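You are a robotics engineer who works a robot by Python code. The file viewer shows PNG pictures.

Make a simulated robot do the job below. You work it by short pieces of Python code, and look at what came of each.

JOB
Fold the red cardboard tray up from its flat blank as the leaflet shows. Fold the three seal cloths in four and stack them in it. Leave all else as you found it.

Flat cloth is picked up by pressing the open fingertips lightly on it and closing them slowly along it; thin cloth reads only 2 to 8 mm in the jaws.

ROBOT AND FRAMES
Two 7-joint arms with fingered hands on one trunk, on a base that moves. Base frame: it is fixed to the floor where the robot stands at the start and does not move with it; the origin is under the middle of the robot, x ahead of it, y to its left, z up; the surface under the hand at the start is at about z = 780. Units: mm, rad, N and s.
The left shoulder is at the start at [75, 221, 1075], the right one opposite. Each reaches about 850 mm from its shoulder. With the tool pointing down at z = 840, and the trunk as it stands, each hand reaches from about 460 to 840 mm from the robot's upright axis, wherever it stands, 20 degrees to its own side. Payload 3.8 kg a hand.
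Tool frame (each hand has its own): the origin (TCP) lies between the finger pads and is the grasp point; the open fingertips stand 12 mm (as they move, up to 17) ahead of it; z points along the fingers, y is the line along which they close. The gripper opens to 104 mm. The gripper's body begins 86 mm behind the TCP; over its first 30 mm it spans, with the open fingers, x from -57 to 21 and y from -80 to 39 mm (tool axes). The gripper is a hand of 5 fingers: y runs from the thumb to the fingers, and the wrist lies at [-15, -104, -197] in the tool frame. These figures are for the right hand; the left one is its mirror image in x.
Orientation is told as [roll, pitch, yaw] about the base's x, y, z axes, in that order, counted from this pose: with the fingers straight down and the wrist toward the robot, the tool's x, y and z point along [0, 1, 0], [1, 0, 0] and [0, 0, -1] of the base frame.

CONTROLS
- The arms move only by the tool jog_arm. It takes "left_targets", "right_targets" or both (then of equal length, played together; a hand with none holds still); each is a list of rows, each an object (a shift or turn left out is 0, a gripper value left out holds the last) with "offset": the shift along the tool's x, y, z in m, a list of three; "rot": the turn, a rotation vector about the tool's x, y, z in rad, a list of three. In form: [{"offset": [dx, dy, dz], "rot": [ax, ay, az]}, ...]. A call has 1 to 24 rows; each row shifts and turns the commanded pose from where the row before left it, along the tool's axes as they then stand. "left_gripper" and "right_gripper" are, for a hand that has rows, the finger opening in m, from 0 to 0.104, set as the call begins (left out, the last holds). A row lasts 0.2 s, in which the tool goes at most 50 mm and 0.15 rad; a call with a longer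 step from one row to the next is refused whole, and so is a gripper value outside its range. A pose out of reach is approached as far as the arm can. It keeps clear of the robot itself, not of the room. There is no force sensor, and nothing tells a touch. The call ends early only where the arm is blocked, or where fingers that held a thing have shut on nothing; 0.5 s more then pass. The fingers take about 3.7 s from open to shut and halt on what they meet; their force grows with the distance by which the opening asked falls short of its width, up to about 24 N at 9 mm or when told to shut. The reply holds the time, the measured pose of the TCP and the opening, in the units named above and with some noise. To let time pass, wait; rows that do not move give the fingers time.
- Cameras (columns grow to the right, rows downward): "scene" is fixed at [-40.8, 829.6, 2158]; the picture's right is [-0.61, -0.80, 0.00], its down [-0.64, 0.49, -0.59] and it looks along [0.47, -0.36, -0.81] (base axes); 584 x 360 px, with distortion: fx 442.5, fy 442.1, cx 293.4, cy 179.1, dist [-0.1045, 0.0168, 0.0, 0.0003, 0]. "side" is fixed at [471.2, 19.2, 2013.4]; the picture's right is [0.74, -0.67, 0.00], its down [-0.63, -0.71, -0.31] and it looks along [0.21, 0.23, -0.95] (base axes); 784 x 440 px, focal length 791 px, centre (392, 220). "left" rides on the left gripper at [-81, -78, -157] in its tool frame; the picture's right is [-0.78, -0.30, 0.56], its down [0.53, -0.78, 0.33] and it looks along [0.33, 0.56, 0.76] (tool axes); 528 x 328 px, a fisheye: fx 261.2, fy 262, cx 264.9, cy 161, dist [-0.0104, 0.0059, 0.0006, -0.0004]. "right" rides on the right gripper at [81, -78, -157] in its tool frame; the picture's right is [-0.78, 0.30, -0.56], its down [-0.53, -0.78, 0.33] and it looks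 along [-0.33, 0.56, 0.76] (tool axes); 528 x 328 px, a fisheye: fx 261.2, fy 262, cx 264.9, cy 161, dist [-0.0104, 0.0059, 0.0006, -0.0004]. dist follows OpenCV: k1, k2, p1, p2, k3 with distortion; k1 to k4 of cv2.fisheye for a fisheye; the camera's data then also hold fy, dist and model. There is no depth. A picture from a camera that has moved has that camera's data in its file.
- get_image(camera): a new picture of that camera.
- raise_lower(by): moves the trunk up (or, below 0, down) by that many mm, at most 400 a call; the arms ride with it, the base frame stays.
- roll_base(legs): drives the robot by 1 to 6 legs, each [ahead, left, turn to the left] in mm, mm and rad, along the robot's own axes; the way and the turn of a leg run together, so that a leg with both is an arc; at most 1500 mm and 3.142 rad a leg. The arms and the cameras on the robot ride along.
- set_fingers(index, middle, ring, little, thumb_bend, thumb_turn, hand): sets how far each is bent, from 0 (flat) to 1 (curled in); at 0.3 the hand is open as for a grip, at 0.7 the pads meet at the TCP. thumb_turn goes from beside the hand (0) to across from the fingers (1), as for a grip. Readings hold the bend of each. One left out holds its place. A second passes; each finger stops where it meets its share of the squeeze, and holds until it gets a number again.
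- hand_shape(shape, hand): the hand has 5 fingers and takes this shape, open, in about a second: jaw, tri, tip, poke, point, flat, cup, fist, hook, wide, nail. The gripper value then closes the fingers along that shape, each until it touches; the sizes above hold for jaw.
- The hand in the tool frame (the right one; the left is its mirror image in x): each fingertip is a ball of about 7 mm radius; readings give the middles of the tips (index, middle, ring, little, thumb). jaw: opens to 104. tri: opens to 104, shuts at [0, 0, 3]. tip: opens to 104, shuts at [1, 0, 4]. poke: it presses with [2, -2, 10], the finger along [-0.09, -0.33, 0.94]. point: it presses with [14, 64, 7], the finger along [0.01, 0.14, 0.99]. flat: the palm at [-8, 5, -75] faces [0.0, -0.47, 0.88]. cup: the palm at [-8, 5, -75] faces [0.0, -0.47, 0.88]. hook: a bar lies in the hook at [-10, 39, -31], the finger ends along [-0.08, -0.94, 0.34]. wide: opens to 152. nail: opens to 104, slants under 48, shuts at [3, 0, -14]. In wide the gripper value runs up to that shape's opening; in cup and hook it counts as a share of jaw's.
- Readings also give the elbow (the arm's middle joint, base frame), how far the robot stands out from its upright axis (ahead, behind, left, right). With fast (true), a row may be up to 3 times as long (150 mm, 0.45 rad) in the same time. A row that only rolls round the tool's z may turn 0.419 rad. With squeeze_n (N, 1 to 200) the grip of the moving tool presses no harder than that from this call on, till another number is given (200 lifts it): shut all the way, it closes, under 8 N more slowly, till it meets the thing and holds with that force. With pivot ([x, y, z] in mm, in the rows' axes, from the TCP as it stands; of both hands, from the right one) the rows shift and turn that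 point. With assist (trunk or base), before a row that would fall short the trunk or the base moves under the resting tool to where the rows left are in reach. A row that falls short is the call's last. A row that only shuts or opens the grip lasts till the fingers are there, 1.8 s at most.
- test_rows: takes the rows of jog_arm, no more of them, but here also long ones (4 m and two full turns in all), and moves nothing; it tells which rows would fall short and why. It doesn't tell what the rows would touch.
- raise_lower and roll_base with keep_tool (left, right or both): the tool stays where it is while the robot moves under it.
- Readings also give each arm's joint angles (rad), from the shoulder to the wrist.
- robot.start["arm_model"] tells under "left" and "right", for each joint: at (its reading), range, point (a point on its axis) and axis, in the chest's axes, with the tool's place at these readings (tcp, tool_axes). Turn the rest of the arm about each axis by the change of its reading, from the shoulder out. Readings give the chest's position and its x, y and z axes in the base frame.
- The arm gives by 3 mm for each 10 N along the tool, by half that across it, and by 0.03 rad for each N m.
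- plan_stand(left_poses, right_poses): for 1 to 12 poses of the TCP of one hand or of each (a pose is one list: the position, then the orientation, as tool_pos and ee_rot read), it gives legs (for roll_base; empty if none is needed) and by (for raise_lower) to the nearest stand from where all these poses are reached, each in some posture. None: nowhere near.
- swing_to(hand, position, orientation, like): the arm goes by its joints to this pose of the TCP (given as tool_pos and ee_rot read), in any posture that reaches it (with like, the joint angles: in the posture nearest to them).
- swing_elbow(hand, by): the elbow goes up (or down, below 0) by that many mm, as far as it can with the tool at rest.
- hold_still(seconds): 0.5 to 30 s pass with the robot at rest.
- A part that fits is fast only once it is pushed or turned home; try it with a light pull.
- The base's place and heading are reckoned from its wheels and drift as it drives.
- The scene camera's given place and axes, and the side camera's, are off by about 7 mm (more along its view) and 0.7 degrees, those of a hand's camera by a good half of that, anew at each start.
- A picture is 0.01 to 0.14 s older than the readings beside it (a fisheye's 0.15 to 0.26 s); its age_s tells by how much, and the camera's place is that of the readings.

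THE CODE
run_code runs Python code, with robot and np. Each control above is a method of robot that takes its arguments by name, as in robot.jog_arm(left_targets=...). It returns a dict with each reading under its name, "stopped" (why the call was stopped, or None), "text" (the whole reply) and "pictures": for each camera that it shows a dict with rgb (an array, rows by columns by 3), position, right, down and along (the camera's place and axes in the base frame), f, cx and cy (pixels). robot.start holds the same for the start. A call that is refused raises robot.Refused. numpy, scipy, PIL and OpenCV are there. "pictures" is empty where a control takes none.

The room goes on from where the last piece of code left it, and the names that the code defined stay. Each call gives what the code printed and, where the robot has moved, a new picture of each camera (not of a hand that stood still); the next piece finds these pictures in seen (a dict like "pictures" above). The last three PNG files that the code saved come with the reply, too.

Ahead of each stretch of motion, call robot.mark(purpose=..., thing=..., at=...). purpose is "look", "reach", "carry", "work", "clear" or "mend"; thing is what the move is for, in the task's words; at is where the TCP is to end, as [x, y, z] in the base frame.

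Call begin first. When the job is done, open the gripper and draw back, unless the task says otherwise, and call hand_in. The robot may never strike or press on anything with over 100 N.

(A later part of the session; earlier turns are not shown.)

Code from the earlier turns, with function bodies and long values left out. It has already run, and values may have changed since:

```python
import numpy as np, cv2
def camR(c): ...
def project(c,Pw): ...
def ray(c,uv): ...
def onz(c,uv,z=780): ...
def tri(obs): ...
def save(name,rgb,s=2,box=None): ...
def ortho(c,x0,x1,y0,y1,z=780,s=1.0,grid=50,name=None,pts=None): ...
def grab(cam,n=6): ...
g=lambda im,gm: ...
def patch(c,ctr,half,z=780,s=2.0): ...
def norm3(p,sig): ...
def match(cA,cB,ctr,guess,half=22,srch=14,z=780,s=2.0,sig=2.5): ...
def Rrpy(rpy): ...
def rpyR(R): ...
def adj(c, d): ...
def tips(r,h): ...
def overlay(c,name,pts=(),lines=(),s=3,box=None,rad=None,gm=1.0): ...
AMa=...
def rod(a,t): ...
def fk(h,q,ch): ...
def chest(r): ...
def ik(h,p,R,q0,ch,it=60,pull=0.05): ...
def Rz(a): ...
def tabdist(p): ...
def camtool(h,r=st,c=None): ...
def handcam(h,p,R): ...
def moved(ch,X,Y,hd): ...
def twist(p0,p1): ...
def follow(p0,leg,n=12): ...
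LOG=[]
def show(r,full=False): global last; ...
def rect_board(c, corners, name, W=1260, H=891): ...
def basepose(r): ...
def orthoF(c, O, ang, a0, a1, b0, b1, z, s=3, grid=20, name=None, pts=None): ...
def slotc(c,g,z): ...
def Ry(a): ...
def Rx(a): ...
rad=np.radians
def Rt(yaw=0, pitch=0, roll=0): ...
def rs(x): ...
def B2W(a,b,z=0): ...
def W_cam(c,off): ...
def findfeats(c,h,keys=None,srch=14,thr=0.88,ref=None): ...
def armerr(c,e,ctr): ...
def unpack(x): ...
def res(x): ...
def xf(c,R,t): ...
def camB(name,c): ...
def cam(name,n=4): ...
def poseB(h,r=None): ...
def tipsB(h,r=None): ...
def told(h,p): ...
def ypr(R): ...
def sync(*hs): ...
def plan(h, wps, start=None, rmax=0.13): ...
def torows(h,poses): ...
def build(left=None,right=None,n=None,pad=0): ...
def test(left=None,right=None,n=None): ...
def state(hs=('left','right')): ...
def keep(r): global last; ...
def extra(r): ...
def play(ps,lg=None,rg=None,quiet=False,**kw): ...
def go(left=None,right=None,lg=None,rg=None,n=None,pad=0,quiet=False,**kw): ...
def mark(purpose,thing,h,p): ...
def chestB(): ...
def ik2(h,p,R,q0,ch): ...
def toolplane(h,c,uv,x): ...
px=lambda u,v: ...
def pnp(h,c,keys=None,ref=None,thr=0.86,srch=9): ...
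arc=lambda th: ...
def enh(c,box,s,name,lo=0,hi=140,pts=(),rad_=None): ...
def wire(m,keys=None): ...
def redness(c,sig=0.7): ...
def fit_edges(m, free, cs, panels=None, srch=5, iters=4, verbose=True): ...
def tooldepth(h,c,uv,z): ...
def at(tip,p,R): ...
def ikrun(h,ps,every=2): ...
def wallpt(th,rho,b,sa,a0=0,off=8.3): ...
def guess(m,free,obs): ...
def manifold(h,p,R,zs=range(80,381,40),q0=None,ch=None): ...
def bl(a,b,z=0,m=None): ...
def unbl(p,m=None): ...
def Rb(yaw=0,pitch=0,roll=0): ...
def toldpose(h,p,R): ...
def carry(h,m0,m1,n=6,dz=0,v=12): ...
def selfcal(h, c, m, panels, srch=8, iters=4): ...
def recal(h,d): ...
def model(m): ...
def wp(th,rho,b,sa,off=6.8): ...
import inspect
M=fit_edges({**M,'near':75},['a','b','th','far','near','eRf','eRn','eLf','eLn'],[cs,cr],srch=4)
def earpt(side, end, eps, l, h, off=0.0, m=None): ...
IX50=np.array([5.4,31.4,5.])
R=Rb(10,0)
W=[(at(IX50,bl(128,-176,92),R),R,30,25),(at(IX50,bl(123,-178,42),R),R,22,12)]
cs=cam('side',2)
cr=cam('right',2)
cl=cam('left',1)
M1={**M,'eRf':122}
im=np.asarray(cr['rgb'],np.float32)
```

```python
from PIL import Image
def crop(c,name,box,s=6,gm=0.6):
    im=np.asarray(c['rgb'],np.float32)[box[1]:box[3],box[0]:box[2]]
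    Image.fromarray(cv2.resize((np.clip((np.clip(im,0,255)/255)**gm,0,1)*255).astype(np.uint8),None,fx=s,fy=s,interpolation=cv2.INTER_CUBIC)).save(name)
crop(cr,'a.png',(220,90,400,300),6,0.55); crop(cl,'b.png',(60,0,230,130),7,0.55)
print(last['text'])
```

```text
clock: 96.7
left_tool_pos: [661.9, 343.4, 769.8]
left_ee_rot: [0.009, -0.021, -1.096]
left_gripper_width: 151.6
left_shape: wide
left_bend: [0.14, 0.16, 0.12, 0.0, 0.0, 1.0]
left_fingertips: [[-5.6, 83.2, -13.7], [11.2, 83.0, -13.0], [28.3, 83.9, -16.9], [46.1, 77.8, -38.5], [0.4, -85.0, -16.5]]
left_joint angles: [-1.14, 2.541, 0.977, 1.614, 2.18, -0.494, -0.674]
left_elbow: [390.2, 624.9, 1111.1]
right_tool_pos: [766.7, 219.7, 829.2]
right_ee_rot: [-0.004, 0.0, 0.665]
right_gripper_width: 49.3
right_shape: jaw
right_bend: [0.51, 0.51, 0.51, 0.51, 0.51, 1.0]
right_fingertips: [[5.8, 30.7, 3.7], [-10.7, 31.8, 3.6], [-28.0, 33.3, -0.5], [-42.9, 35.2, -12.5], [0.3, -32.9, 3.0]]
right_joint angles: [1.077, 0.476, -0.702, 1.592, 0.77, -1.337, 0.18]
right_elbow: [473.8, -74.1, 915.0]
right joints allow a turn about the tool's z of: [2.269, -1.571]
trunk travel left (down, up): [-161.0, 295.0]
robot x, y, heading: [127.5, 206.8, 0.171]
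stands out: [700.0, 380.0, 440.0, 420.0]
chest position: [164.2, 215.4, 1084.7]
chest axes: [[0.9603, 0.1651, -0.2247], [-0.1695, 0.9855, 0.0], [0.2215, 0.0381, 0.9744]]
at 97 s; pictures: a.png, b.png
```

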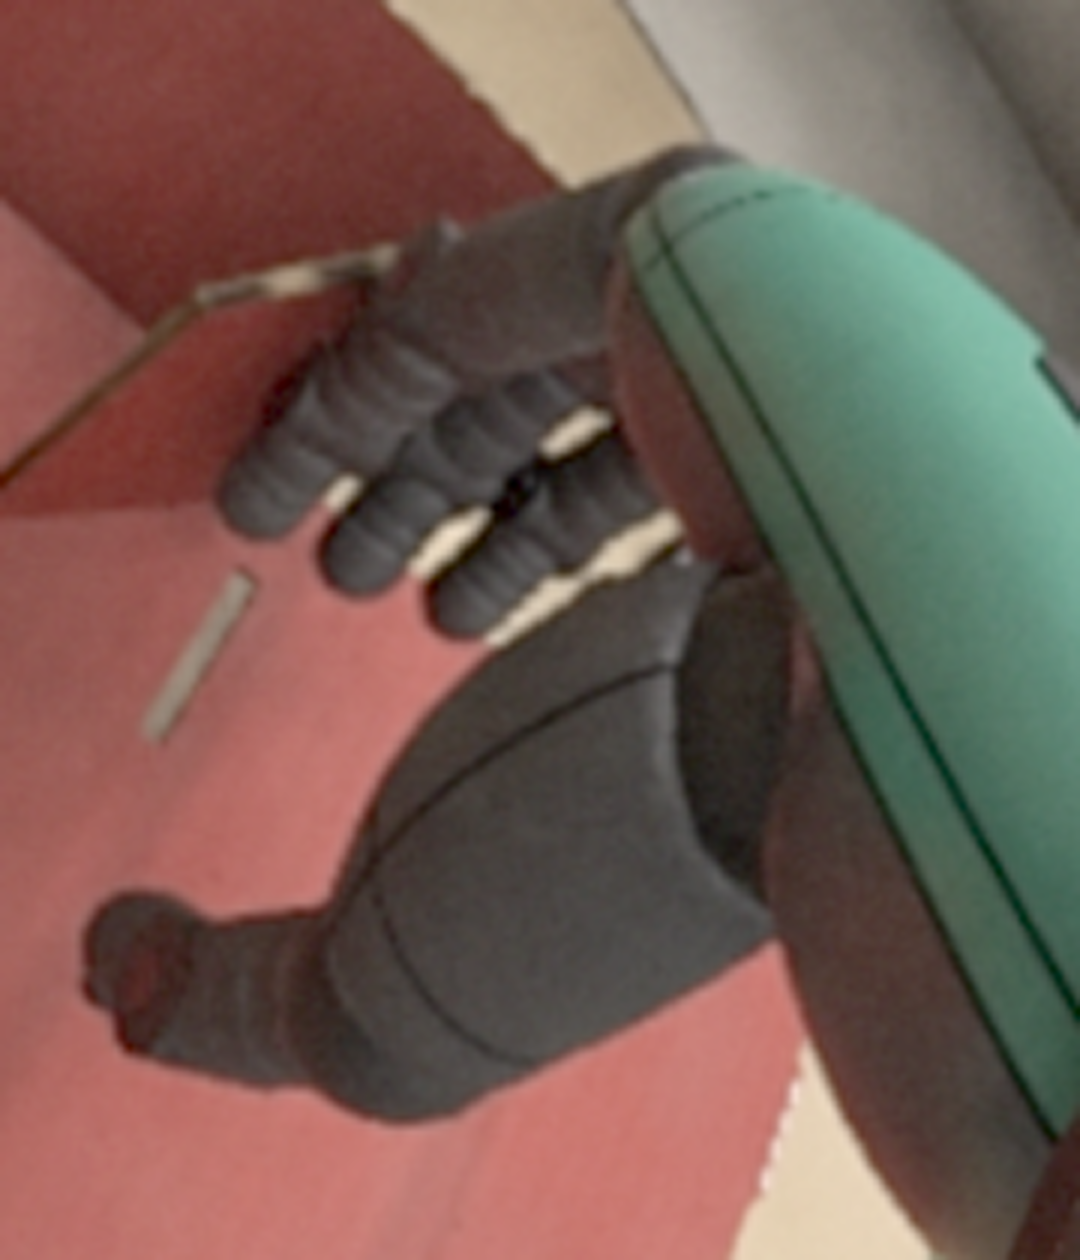

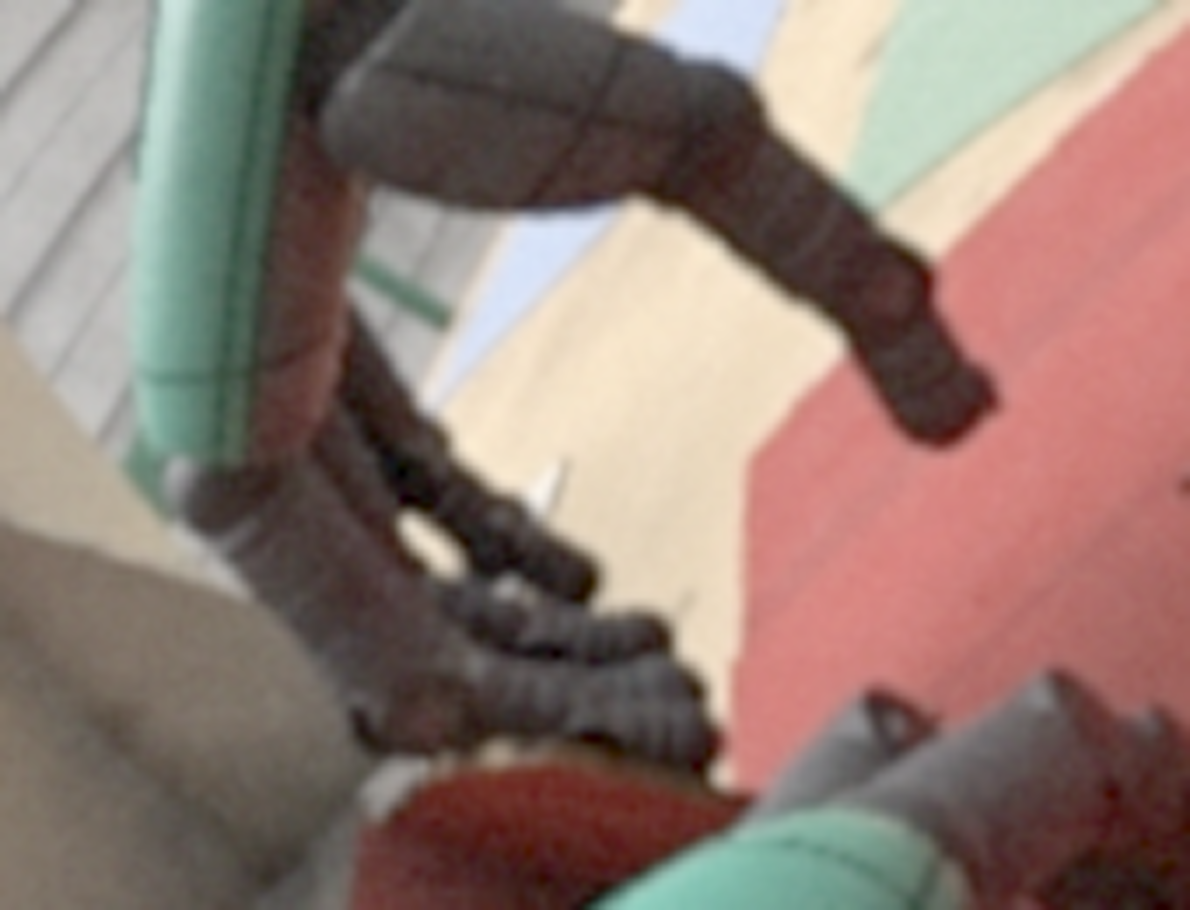

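```python
A={'tip':((268,492),(690,740)),'dip':((330,405),(580,710)),'pip':((430,300),(410,705)),'mcp':((700,230),(220,490)),'ttip':((140,945),(945,400)),'tip2':((170,1010),(880,290)),'tmp':((400,1020),(700,130))}
p,R=poseB('right')
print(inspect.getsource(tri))
for k,(u,v) in A.items():
    u=np.array(u)/6+[220,90]-0.5; v=np.array(v)/7+[60,0]-0.5
    x=6 if k in('tip','dip','pip','mcp') else 0
    print(k,np.round(toolplane('right',cr,u,x),1),np.round(toolplane('right',cl,v,x),1))
```

```text
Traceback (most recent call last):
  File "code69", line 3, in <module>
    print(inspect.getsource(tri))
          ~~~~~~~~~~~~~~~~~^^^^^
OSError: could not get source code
at 97 s; pictures: none, as the robot has not moved
```

```python
for k,(u,v) in A.items():
    u=np.array(u)/6+[220,90]-0.5; v=np.array(v)/7+[60,0]-0.5
    x=6 if k in('tip','dip','pip','mcp') else 0
    print(k,np.round(toolplane('right',cr,u,x),1),np.round(toolplane('right',cl,v,x),1))
```

```text
tip [ 6.  31.9  4.2] [ 6.  30.7  7.4]
dip [ 6.  43.1 -4.8] [  6.   35.3 -10.1]
pip [  6.   52.9 -22.4] [  6.   47.8 -32.7]
mcp [  6.   35.7 -73.1] [  6.   34.  -74.4]
ttip [  0.  -31.4   6. ] [  0. -32.   6.]
tip2 [  0.  -40.3  -6.9] [  0.  -38.6 -13.2]
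tmp [  0.  -42.8 -48.9] [  0.  -40.7 -48.7]
at 97 s; pictures: none, as the robot has not moved
```

```python
PIP50=np.array([6,50,-27.])
R=Rb(10,0)
W1=[(at(IX50,bl(*earpt('far','R',136,52,35,7)),R),R,10)]
W2=[(at(IX50,bl(30,-118,62),R),R,25,15),(at(IX50,bl(-20,-155,104),R),R,35,25),(at(PIP50,bl(-128,-182,135),R),R,40,25),(at(PIP50,bl(-124,-182,62),R),R,25,12)]
W3=[]
for e,y in ((8,10),(28,14),(48,20),(68,27),(88,34),(108,43),(126,52)):
    R=Rb(y,0); q=earpt('near','R',e,56,60-14*np.sin(rad(e)),10); W3.append((at(PIP50,bl(*q),R),R,16)); print(e,np.round(q,1))
ps=build(right=W1+W2+W3); ikrun('right',ps['right'],3)
r=test(right=W1+W2+W3,n=24)
```

```text
8 [-103.6 -182.3   56.4]
28 [ -83.5 -179.6   57.7]
48 [ -65.7 -170.4   59.2]
68 [ -52.3 -155.7   60.6]
88 [ -44.9 -137.4   61.8]
108 [ -44.4 -117.7   62.7]
126 [ -49.9 -100.7   63.1]
0 [ 64. -77.  50.] e 0.0 mg 0.77 [ 1.21  0.56 -0.91  1.58  0.89 -1.23  0.29] elbow [-268. -343.  170.]
3 [  32. -132.   90.] e 0.0 mg 0.74 [ 1.46  0.87 -1.18  1.77  1.16 -1.13  0.37] elbow [-295. -413.  239.]
6 [ -52. -197.  108.] e 0.0 mg 0.4 [ 1.48  1.26 -1.2   2.11  1.3  -1.07  0.37] elbow [-383. -476.  273.]
9 [ -94. -223.   66.] e 0.0 mg 0.27 [ 1.31  1.45 -1.18  2.24  1.25 -0.92  0.36] elbow [-435. -492.  278.]
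12 [ -67. -215.   30.] e 0.0 mg 0.39 [ 1.2   1.32 -1.14  2.11  1.18 -0.89  0.33] elbow [-408. -482.  253.]
15 [ -26. -191.   33.] e 0.0 mg 0.61 [ 1.22  1.14 -1.1   1.9   1.37 -0.95 -0.06] elbow [-365. -460.  230.]
18 [ -14. -152.   36.] e 0.0 mg 0.79 [ 1.26  0.96 -1.07  1.71  1.57 -1.07 -0.49] elbow [-325. -430.  213.]
19 [ -17. -142.   36.] e 0.0 mg 0.83 [ 1.27  0.91 -1.07  1.67  1.63 -1.13 -0.63] elbow [-316. -422.  211.]
24 rows: every row is in reach
right fingertips at the last pose, as now bent (base frame): [[699.0, 183.0, 811.0], [716.0, 181.0, 811.0], [732.0, 179.0, 815.0], [748.0, 178.0, 827.0], [694.0, 119.0, 812.0]]
at 97 s; pictures: scene, side
```

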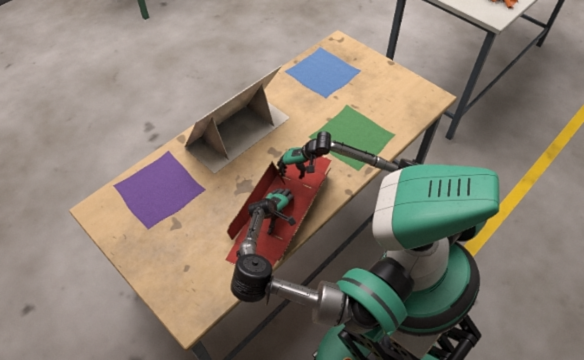

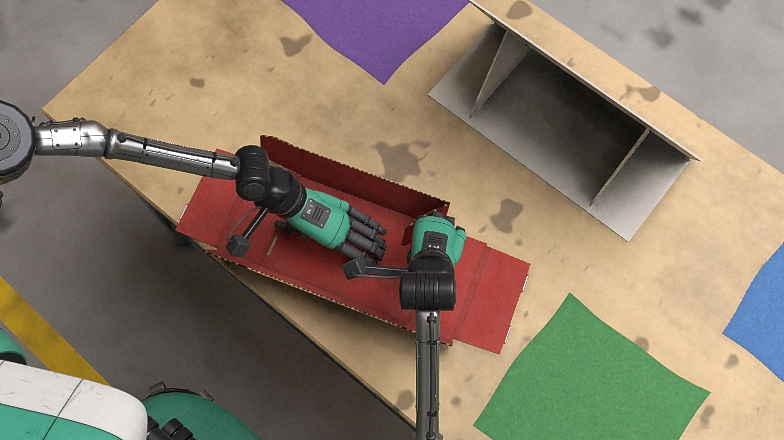

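```python
go(right=W1,quiet=True)
cr0=cam('right',1)
mark('reach','near ear of the red tray, right end','right',W2[-1][0])
go(right=W2,pad=1)
cs=cam('side',2); cr=cam('right',2)
M['eRf']=70
overlay(cs,'a.png',[],wire(M),s=4,box=(260,140,560,400))
overlay(cr,'b.png',[],wire(M),s=2)
overlay(cr0,'c.png',[],wire({**M,'eRf':145}),s=2)
```

```text
note None ["right joints allow a turn about the tool's z of: [2.269, -1.396]"]
note None ["right joints allow a turn about the tool's z of: [1.222, -3.316]"]
right p [ -92.2 -221.8   34.9] ypr [28.   0.  -0.4] err [-0.1  0.4 -0.1] [-0.4 -0.2  0.2] w 49.6 q [ 0.38  1.08 -0.21  2.21  1.03 -1.2   0.18]
   tips [[-67.0, -201.1, 30.2], [-59.1, -216.4, 31.4], [-49.7, -230.9, 35.6], [-41.0, -243.1, 47.7], [-121.4, -237.0, 31.9]]
at 100 s; pictures: scene, right, side, a.png, b.png, c.png
```

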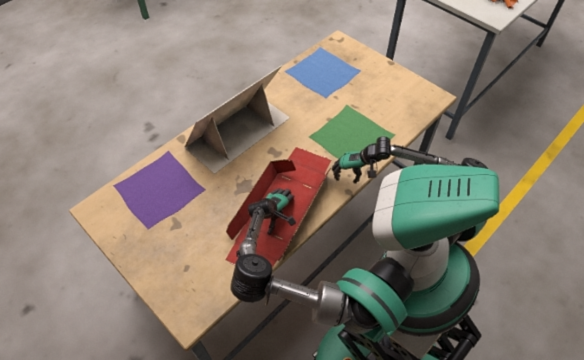

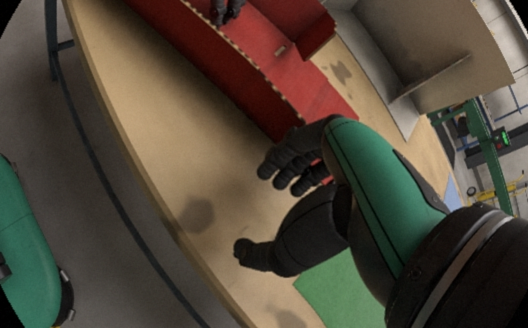

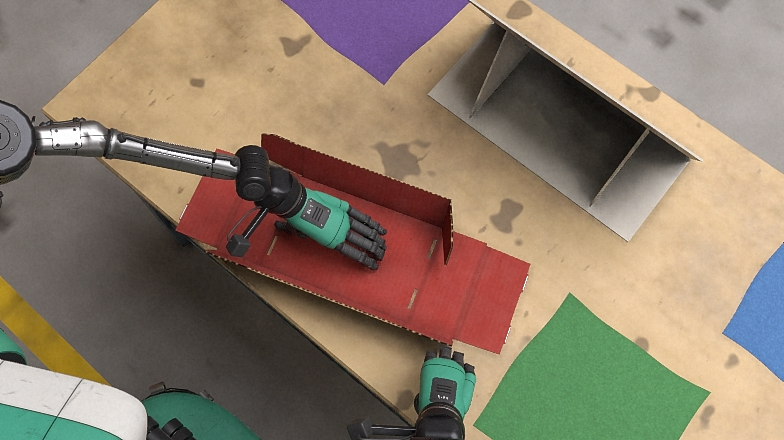

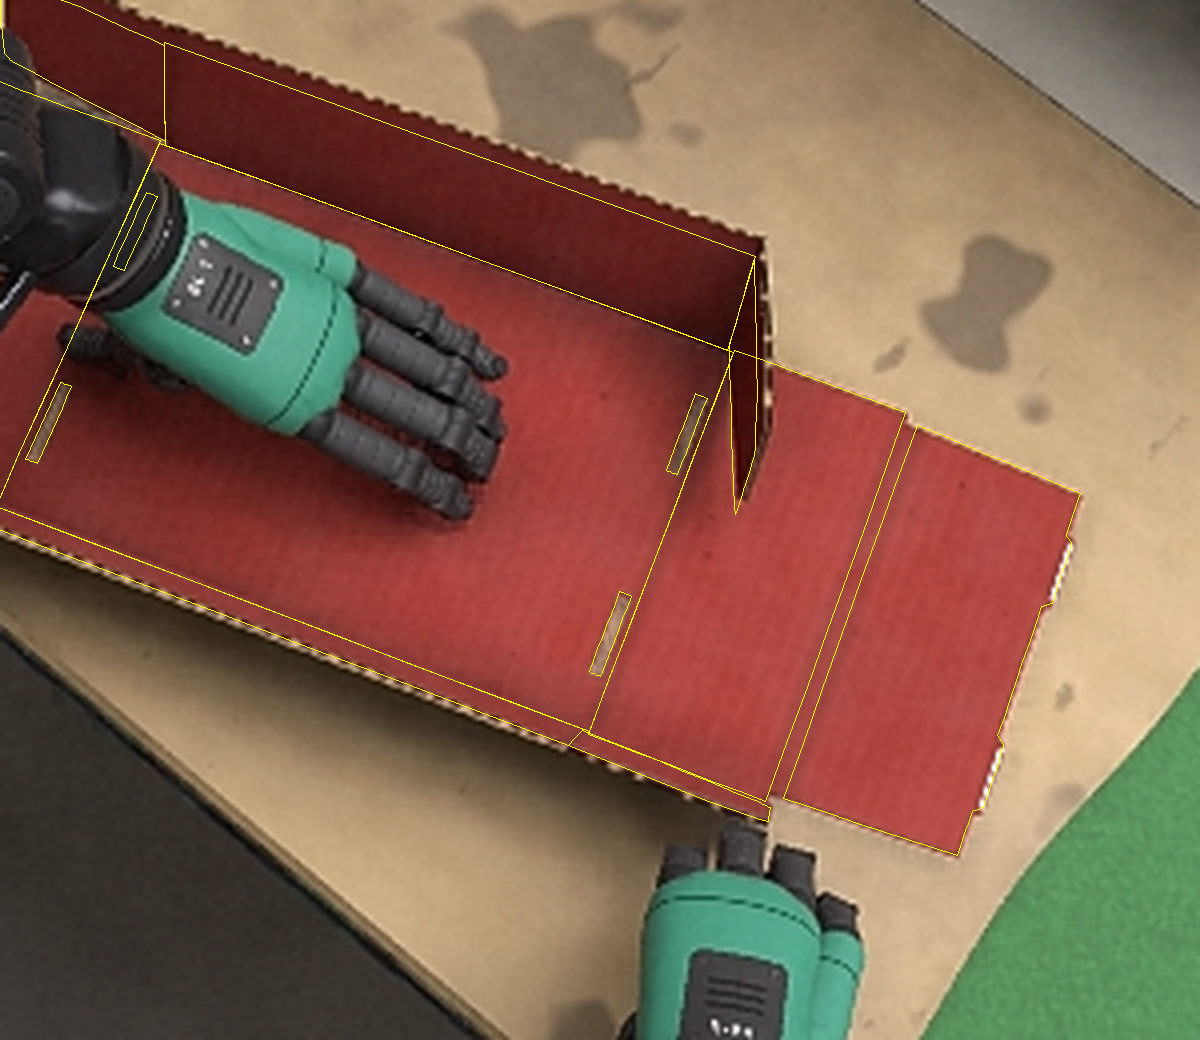

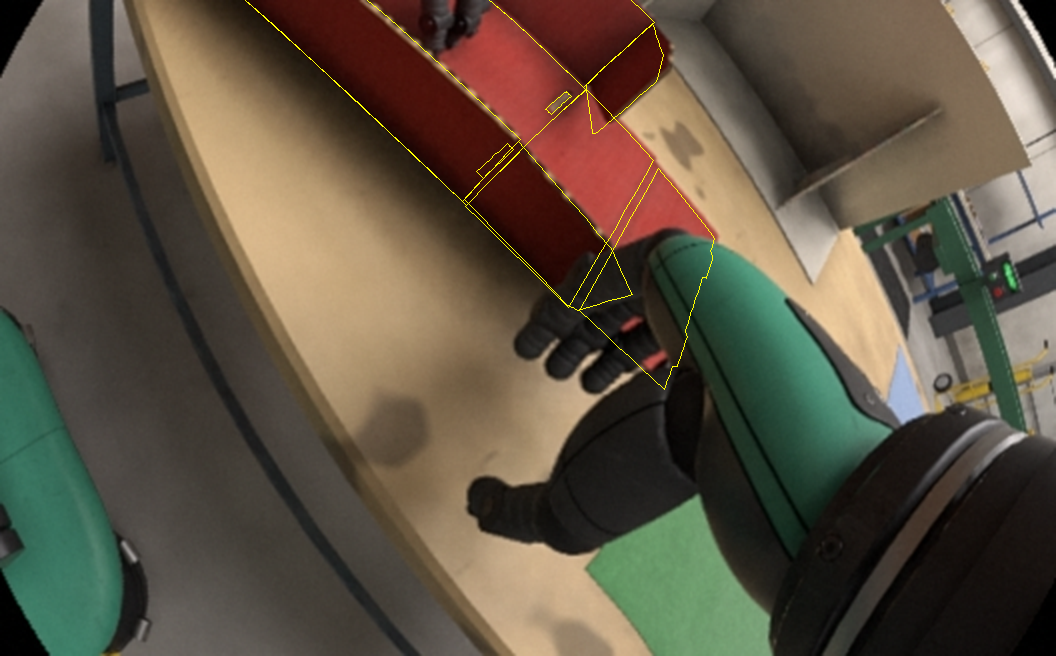

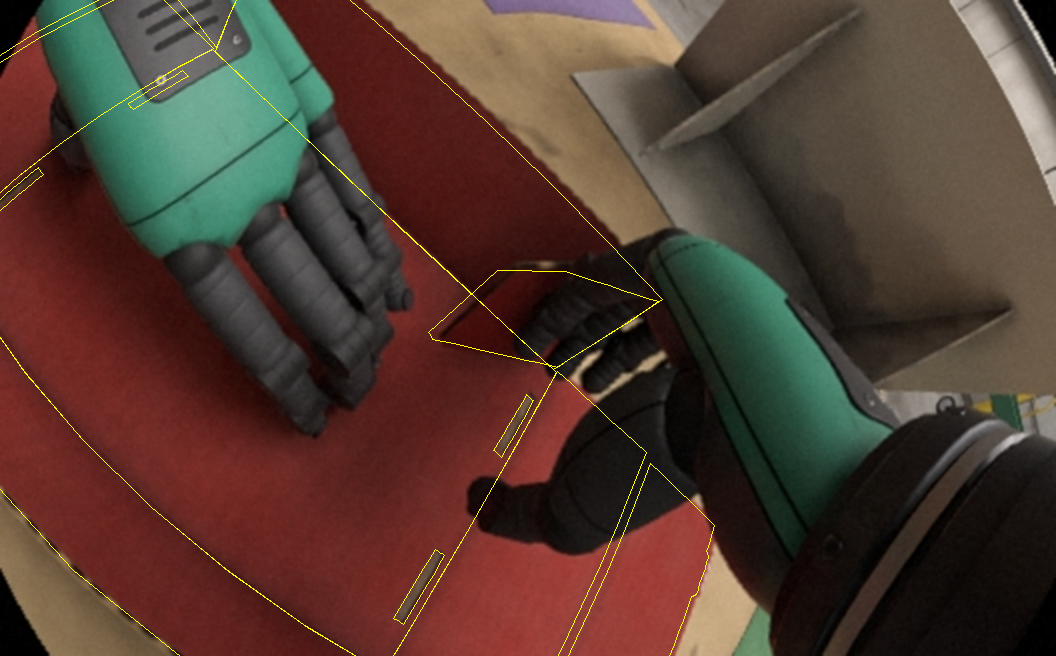

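```python
mark('work','near ear of the red tray, right end','right',W3[-1][0])
go(right=W3,pad=1)
cs=cam('side',2); cr=cam('right',2); cl=cam('left',1)
M['eRf']=68; M['far']=73
M1={**M,'eRn':126}
overlay(cs,'a.png',[],wire(M1),s=4,box=(260,140,560,400))
overlay(cr,'b.png',[],wire(M1),s=2)
overlay(cl,'c.png',[],wire(M1),s=2)
```

```text
note None ["right joints allow a turn about the tool's z of: [1.92, -2.443]"]
right p [ -16.6 -141.2   36.2] ypr [69.9  0.  -0.1] err [0.1 1.3 0.2] [-0.  -0.1  0. ] w 49.6 q [ 0.94  0.68 -0.55  1.66  1.33 -1.43 -0.66]
   tips [[-11.7, -108.9, 31.5], [4.4, -115.0, 32.7], [21.2, -119.5, 36.8], [35.8, -122.9, 48.8], [-28.2, -171.9, 33.2]]
at 103 s; pictures: scene, right, side, a.png, b.png, c.png
```

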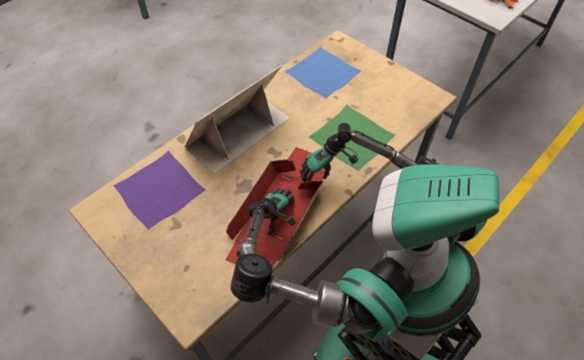

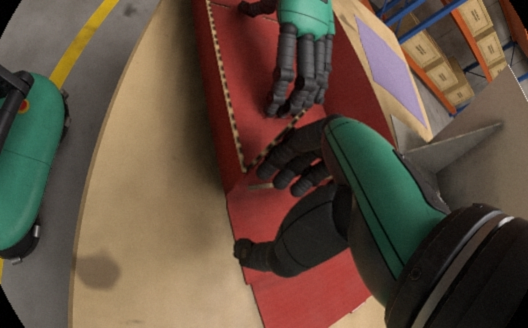

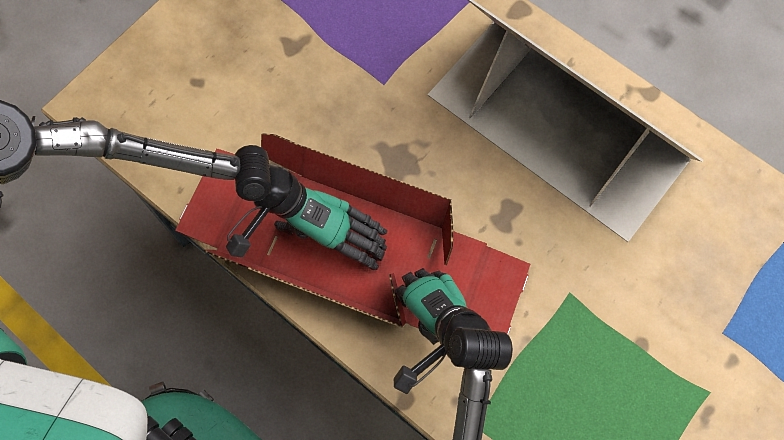

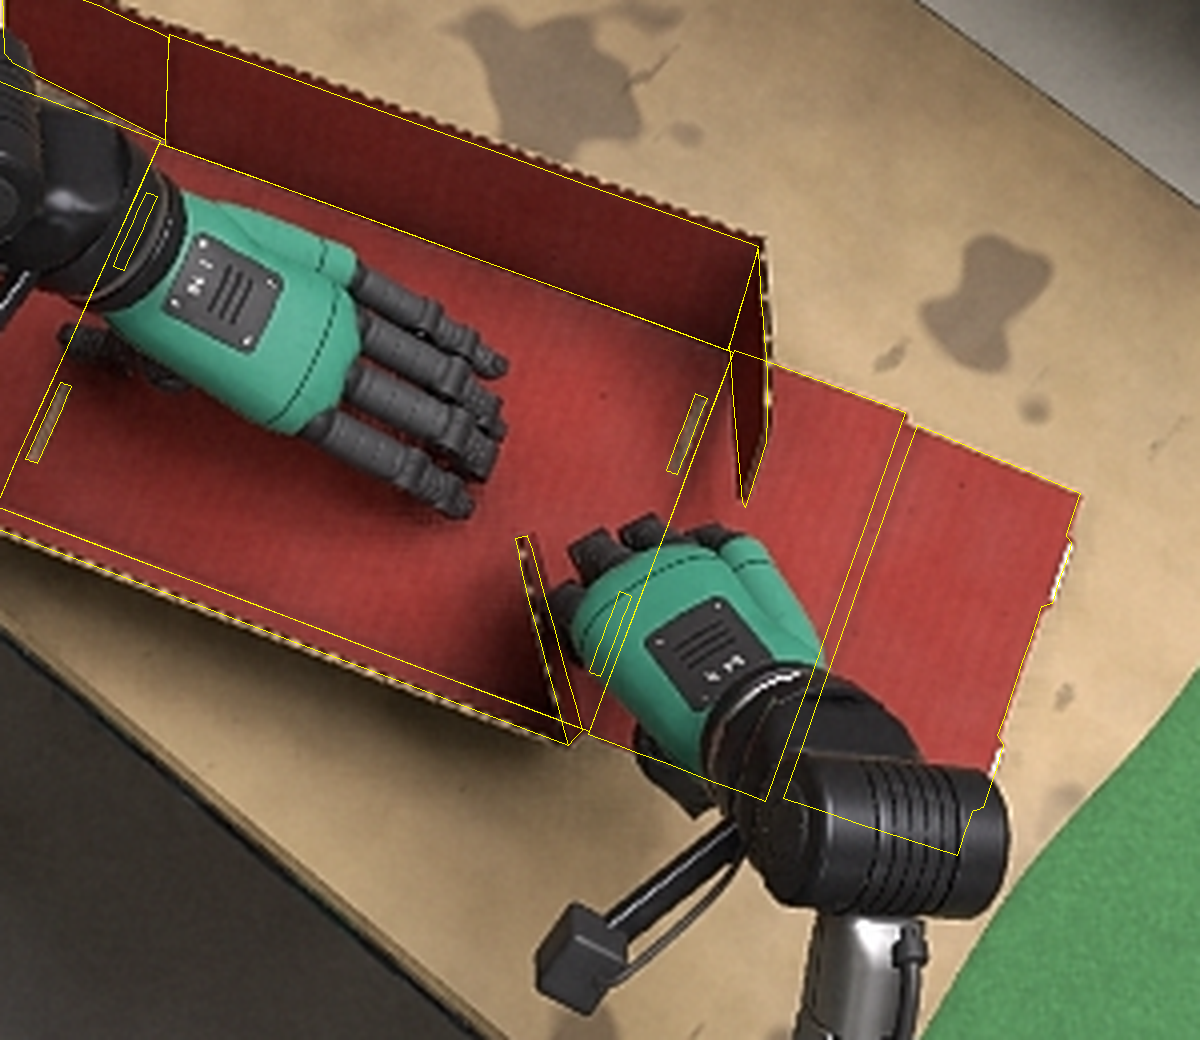

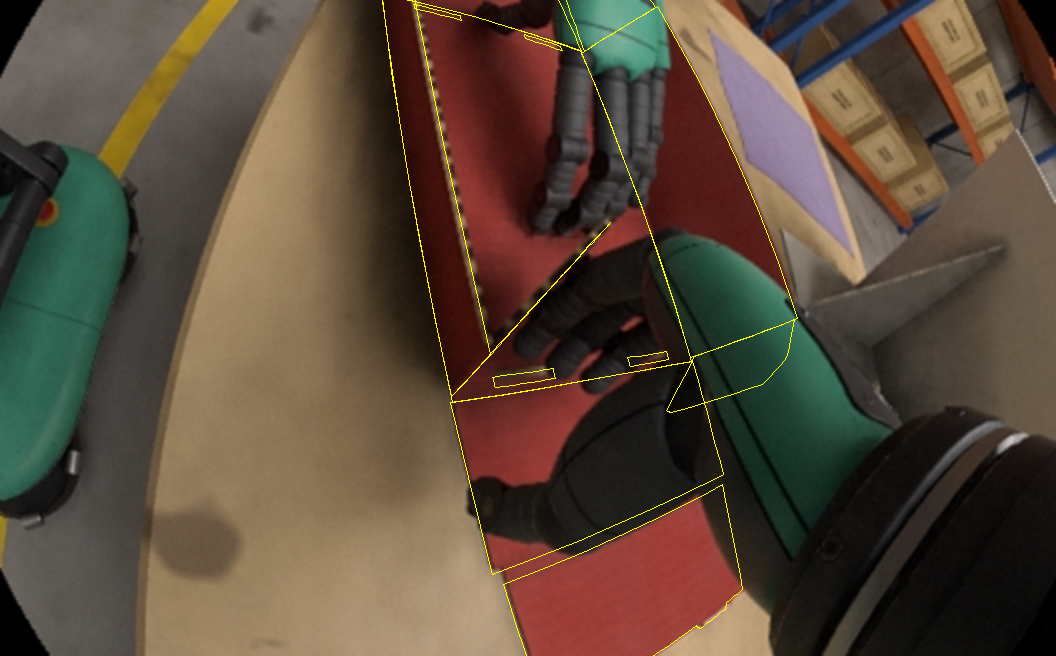

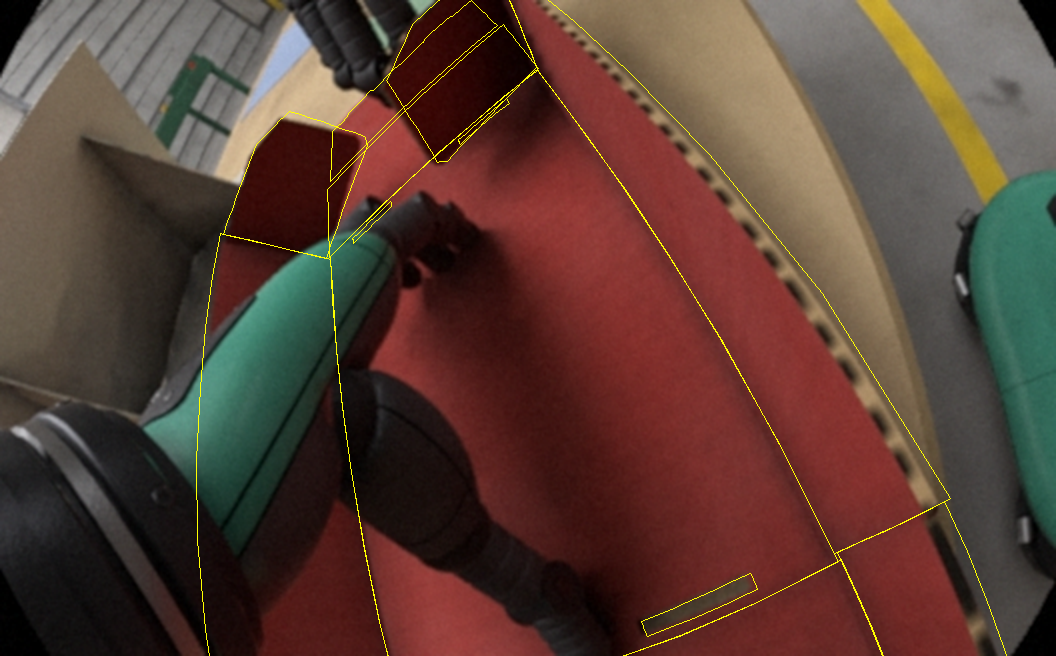

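```python
print({h:np.round(AMa[h]['rng'],2).tolist() for h in AMa})
ch=chestB(); print(np.round(ch[0]),np.round(ch[1],3))
print('chest poses seen',sorted({(round(l['chest position'][2]),round(l['chest axes'][0][2],2)) for l in LOG if 'chest position' in l}))
print('shoulder L',np.round(fk('left',np.array(last['left_joint angles']),ch)[2]))
MIR=np.array([-1,1,1.])
def tp(h,v): return np.array(v,float)*(MIR if h=='left' else 1)
TH50=np.array([0,-32.6,2.8]); TH104=np.array([0,-60,2.])
def keyposes(m):
    Rr=lambda y,p=0:Rt(y+m['th'],p); B_=lambda *a:bl(*a,m=m)
    o={}
    o['farear0']=(at(tp('left',IX50),B_(128,176,92),Rr(-10)),Rr(-10))
    o['farear1']=(at(tp('left',IX50),B_(53,92,44),Rr(-10)),Rr(-10))
    o['nearhi']=(at(tp('left',PIP50),B_(-128,182,135),Rr(-10)),Rr(-10))
    o['near0']=(at(tp('left',PIP50),B_(-124,182,62),Rr(-10)),Rr(-10))
    o['near1']=(at(tp('left',PIP50),B_(-62,85,62),Rr(-58)),Rr(-58))
    o['under']=(at(TH104,B_(-64,290,-12),Rr(-90,-50)),Rr(-90,-50))
    o['lift']=(at(TH104,B_(-40,135,80),Rr(-90,-35)),Rr(-90,-35))
    o['roll0']=(at(tp('left',IX50),B_(-15,265,55),Rr(-90,-50)),Rr(-90,-50))
    o['roll1']=(at(TH50,B_(-10,135,55),Rr(-90,-45)),Rr(-90,-45))
    o['pinch']=(B_(-10,125,20),Rr(-90,0))
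    return o
m2={**M,'a':-20}
for dx,dz in((0,0),(0,120),(-100,0),(-100,80),(-60,100)):
    print('base',dx,'trunk',dz); c2=(ch[0]+[dx,0,dz],ch[1]); q=np.array([0.9,0.6,-0.6,1.7,1.0,-1.3,0.1])
    for k,(p,R) in keyposes(m2).items():
        q,e,mg,pts=ik2('left',p,R,q,c2); print('  ',k,np.round(p),'e',round(e,1),'mg',round(mg,2),np.round(q,2),'elb',np.round(pts[3]))
    R=Rt(90+m2['th']); q,e,mg,pts=ik2('right',bl(-12,-50,-12,m2),R,np.array(last['right_joint angles']),c2); print('   hold e',round(e,1),round(mg,2),np.round(q,2))
```

```text
{'left': [[-1.15, 2.97], [-0.4, 2.57], [-2.57, 2.57], [0.03, 2.51], [-2.86, 2.86], [-2.01, 2.01], [-3.0, 3.0]], 'right': [[-1.15, 2.97], [-0.4, 2.57], [-2.57, 2.57], [0.03, 2.51], [-2.86, 2.86], [-2.01, 2.01], [-3.0, 3.0]]}
[-530.   17.  307.] [[ 0.974  0.008  0.225]
 [-0.008  1.    -0.002]
 [-0.225  0.     0.974]]
chest poses seen [(1084, -0.23), (1084, -0.22), (1085, -0.22)]
shoulder L [[-490.  168.  298.]
 [-490.  237.  298.]
 [-419.  286.  313.]
 [-236.  380.  334.]
 [-155.  321.  290.]
 [ -37.  162.  187.]
 [ -27.  130.  144.]]
base 0 trunk 0
   farear0 [ 16. 225.  97.] e 0.0 mg 0.56 [ 1.38  0.97 -1.09  1.94  0.84 -1.43  1.02] elb [-312.  462.  234.]
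   farear1 [-30. 123.  49.] e 0.0 mg 0.46 [ 1.65  0.8  -1.56  2.04  0.79 -1.43  1.45] elb [-266.  425.  264.]
   nearhi [-248.  151.  108.] e 74.5 mg 0.0 [ 2.2   0.8  -1.82  2.5   1.28 -1.61  1.85] elb [-278.  424.  379.]
   near0 [-244.  152.   35.] e 66.2 mg 0.0 [ 1.9   0.79 -1.96  2.5   0.84 -1.6   1.94] elb [-262.  423.  310.]
   near1 [-139.  116.   35.] e 0.1 mg 0.14 [ 1.56  1.16 -1.57  2.37  0.98 -0.95  0.66] elb [-348.  492.  265.]
   under [-158.  239.   35.] e 0.0 mg 0.61 [ 1.06  1.57 -1.5   1.89  0.18  0.97  0.83] elb [-463.  529.  279.]
   lift [-85.  88. 116.] e 0.0 mg 0.44 [ 1.58  1.24 -1.58  2.06 -0.58  0.44  1.89] elb [-369.  504.  272.]
   roll0 [-118.  290.   34.] e 0.0 mg 0.87 [ 1.08  1.48 -1.45  1.63  0.13  1.13  0.94] elb [-443.  525.  264.]
   roll1 [-64. 123.  80.] e 0.0 mg 0.62 [ 1.24  1.24 -1.38  1.88 -0.14  0.59  1.31] elb [-380.  503.  238.]
   pinch [-68. 134.  20.] e 0.0 mg 0.37 [ 1.74  1.02 -1.74  1.89 -1.36  0.79  2.62] elb [-310.  469.  283.]
   hold e 0.0 0.61 [ 1.33  0.46 -1.15  1.23  1.72 -1.39 -1.26]
base 0 trunk 120
   farear0 [ 16. 225.  97.] e 0.0 mg 0.64 [ 0.83  0.79 -0.74  1.86  0.48 -1.34  0.89] elb [-345.  429.  249.]
   farear1 [-30. 123.  49.] e 0.0 mg 0.59 [ 0.93  0.67 -1.1   1.9   0.32 -1.4   1.21] elb [-319.  396.  240.]
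   nearhi [-248.  151.  108.] e 51.3 mg 0.0 [ 1.41  0.88 -1.8   2.5   0.43 -1.7   1.83] elb [-297.  442.  333.]
   near0 [-244.  152.   35.] e 5.1 mg 0.0 [ 0.87  1.04 -1.56  2.5   0.01 -1.56  1.68] elb [-384.  473.  279.]
   near1 [-139.  116.   35.] e 0.0 mg 0.32 [ 1.05  1.06 -1.4   2.19  0.63 -0.82  0.63] elb [-361.  477.  309.]
   under [-158.  239.   35.] e 0.0 mg 0.93 [ 0.77  1.28 -1.4   1.54  0.18  1.07  0.65] elb [-425.  508.  326.]
   lift [-85.  88. 116.] e 0.0 mg 0.62 [ 1.24  1.13 -1.51  1.89 -0.38  0.41  1.43] elb [-358.  488.  339.]
   roll0 [-118.  290.   34.] e 0.0 mg 0.76 [ 0.77  1.19 -1.28  1.27  0.08  1.24  0.8 ] elb [-410.  497.  307.]
   roll1 [-64. 123.  80.] e 0.0 mg 0.89 [ 0.95  1.05 -1.29  1.61 -0.11  0.69  1.04] elb [-370.  476.  296.]
   pinch [-68. 134.  20.] e 0.0 mg 0.49 [ 1.2   0.92 -1.39  1.71 -1.6   0.76  2.51] elb [-320.  450.  309.]
   hold e 0.0 0.68 [ 1.13  0.31 -1.06  0.96  1.56 -1.32 -1.49]
base -100 trunk 0
   farear0 [ 16. 225.  97.] e 0.0 mg 0.58 [ 1.33  0.64 -0.89  1.47  0.7  -1.41  0.74] elb [-359.  392.  203.]
   farear1 [-30. 123.  49.] e 0.0 mg 0.62 [ 1.47  0.6  -1.29  1.62  0.72 -1.38  1.14] elb [-343.  377.  222.]
   nearhi [-248.  151.  108.] e 1.2 mg 0.0 [ 1.98  1.04 -1.72  2.5   0.99 -1.53  1.63] elb [-417.  473.  326.]
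   near0 [-244.  152.   35.] e 0.1 mg 0.04 [ 1.7   1.04 -1.74  2.47  0.7  -1.49  1.66] elb [-415.  472.  277.]
   near1 [-139.  116.   35.] e 0.0 mg 0.51 [ 1.52  0.97 -1.46  1.99  1.14 -0.93  0.41] elb [-405.  460.  250.]
   under [-158.  239.   35.] e 0.0 mg 0.96 [ 1.23  1.29 -1.52  1.55  0.11  1.01  1.02] elb [-494.  509.  241.]
   lift [-85.  88. 116.] e 0.0 mg 0.87 [ 1.63  0.98 -1.58  1.64 -0.46  0.59  1.79] elb [-403.  462.  267.]
   roll0 [-118.  290.   34.] e 0.0 mg 0.79 [ 1.15  1.16 -1.32  1.23 -0.01  1.2   1.14] elb [-470.  493.  217.]
   roll1 [-64. 123.  80.] e 0.0 mg 1.07 [ 1.33  0.95 -1.35  1.43 -0.24  0.76  1.43] elb [-412.  456.  216.]
   pinch [-68. 134.  20.] e 0.0 mg 0.64 [ 1.74  0.76 -1.72  1.41 -1.13  0.87  2.35] elb [-356.  414.  280.]
   hold e 12.3 0.15 [ 1.58 -0.03 -1.2   0.2   1.8  -1.49 -1.74]
base -100 trunk 80
   farear0 [ 16. 225.  97.] e 0.0 mg 0.69 [ 1.12  0.58 -0.78  1.43  0.54 -1.31  0.7 ] elb [-376.  377.  234.]
   farear1 [-30. 123.  49.] e 0.0 mg 0.68 [ 1.17  0.52 -1.1   1.54  0.48 -1.32  1.06] elb [-365.  358.  232.]
   nearhi [-248.  151.  108.] e 0.1 mg 0.03 [ 1.55  1.04 -1.62  2.47  0.64 -1.53  1.62] elb [-420.  473.  334.]
   near0 [-244.  152.   35.] e 0.0 mg 0.15 [ 1.29  1.01 -1.61  2.36  0.4  -1.45  1.62] elb [-430.  467.  290.]
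   near1 [-139.  116.   35.] e 0.0 mg 0.6 [ 1.3   0.92 -1.41  1.9   0.97 -0.83  0.39] elb [-410.  451.  286.]
   under [-158.  239.   35.] e 0.0 mg 0.9 [ 1.08  1.13 -1.5   1.32  0.13  1.09  0.88] elb [-472.  487.  280.]
   lift [-85.  88. 116.] e 0.0 mg 0.97 [ 1.44  0.92 -1.54  1.54 -0.39  0.59  1.57] elb [-400.  450.  308.]
   roll0 [-118.  290.   34.] e 0.0 mg 0.69 [ 1.02  0.97 -1.27  0.95 -0.04  1.31  1.03] elb [-448.  462.  253.]
   roll1 [-64. 123.  80.] e 0.0 mg 1.17 [ 1.17  0.84 -1.3   1.26 -0.23  0.83  1.27] elb [-408.  433.  257.]
   pinch [-68. 134.  20.] e 0.0 mg 0.74 [ 1.55  0.7  -1.66  1.3  -1.18  0.8   2.25] elb [-354.  401.  315.]
   hold e 27.6 0.15 [ 1.44 -0.04 -0.98  0.19  1.56 -1.39 -1.82]
base -60 trunk 100
   farear0 [ 16. 225.  97.] e 0.0 mg 0.68 [ 1.    0.67 -0.78  1.62  0.52 -1.32  0.79] elb [-363.  401.  240.]
   farear1 [-30. 123.  49.] e 0.0 mg 0.66 [ 1.11  0.6  -1.15  1.69  0.44 -1.34  1.15] elb [-343.  378.  244.]
   nearhi [-248.  151.  108.] e 17.4 mg 0.0 [ 1.48  1.01 -1.67  2.5   0.55 -1.58  1.69] elb [-377.  467.  339.]
   near0 [-244.  152.   35.] e 0.1 mg 0.07 [ 1.14  1.03 -1.61  2.43  0.25 -1.49  1.66] elb [-409.  471.  290.]
   near1 [-139.  116.   35.] e 0.0 mg 0.48 [ 1.21  0.98 -1.42  2.02  0.83 -0.81  0.5 ] elb [-390.  463.  299.]
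   under [-158.  239.   35.] e 0.0 mg 0.92 [ 0.96  1.19 -1.46  1.41  0.15  1.08  0.79] elb [-454.  497.  299.]
   lift [-85.  88. 116.] e 0.0 mg 0.82 [ 1.36  1.01 -1.53  1.68 -0.39  0.51  1.52] elb [-383.  467.  322.]
   roll0 [-118.  290.   34.] e 0.0 mg 0.72 [ 0.91  1.06 -1.27  1.09  0.    1.27  0.94] elb [-435.  478.  275.]
   roll1 [-64. 123.  80.] e 0.0 mg 1.09 [ 1.08  0.93 -1.29  1.41 -0.19  0.76  1.18] elb [-393.  452.  274.]
   pinch [-68. 134.  20.] e 0.0 mg 0.65 [ 1.5   0.79 -1.68  1.48 -1.28  0.72  2.34] elb [-333.  423.  329.]
   hold e 2.5 0.18 [ 1.38 -0.03 -0.97  0.23  1.54 -1.4  -1.82]
at 103 s; pictures: none, as the robot has not moved
```

```python
_extra=extra
def extra(r): return [l for l in _extra(r) if 'joints allow a turn' not in l]
R=Rb(60,0); W1=[(at(PIP50,bl(*earpt('near','R',137,56,50,10)),Rb(56,0)),Rb(56,0),12),(at(PIP50,bl(*earpt('near','R',147,56,52,10)),R),R,12)]
mark('work','near ear of the red tray, right end','right',W1[-1][0])
go(right=W1,quiet=True)
W2=[(at(PIP50,bl(-46,-106,80),R),R,22,12),(at(PIP50,bl(-38,-128,128),Rb(66,0)),Rb(66,0),28,15),(bl(-12,-135,135),Rb(90,0),30)]
mark('clear','near ear of the red tray, right end','right',W2[-1][0])
go(right=W2,rg=104,pad=0)
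cs=cam('side',2); cr=cam('right',2); cl=cam('left',1)
M['eRn']=72
overlay(cs,'a.png',[],wire(M),s=4,box=(160,100,560,400))
overlay(cr,'b.png',[],wire(M),s=2)
overlay(cl,'c.png',[],wire(M),s=2)
```

```text
right p [  41.1 -114.1  135. ] ypr [107.9   0.2   0. ] err [-0.4  0.5  0. ] [-0.2 -0.1  0. ] w 97.6 q [ 1.49  0.31 -0.68  0.9   1.48 -1.87 -1.35]
   tips [[17.5, -59.8, 131.6], [32.7, -54.3, 130.6], [48.6, -48.6, 133.7], [64.7, -47.0, 152.7], [59.4, -170.3, 134.3]]
at 108 s; pictures: scene, right, side, a.png, b.png, c.png
```

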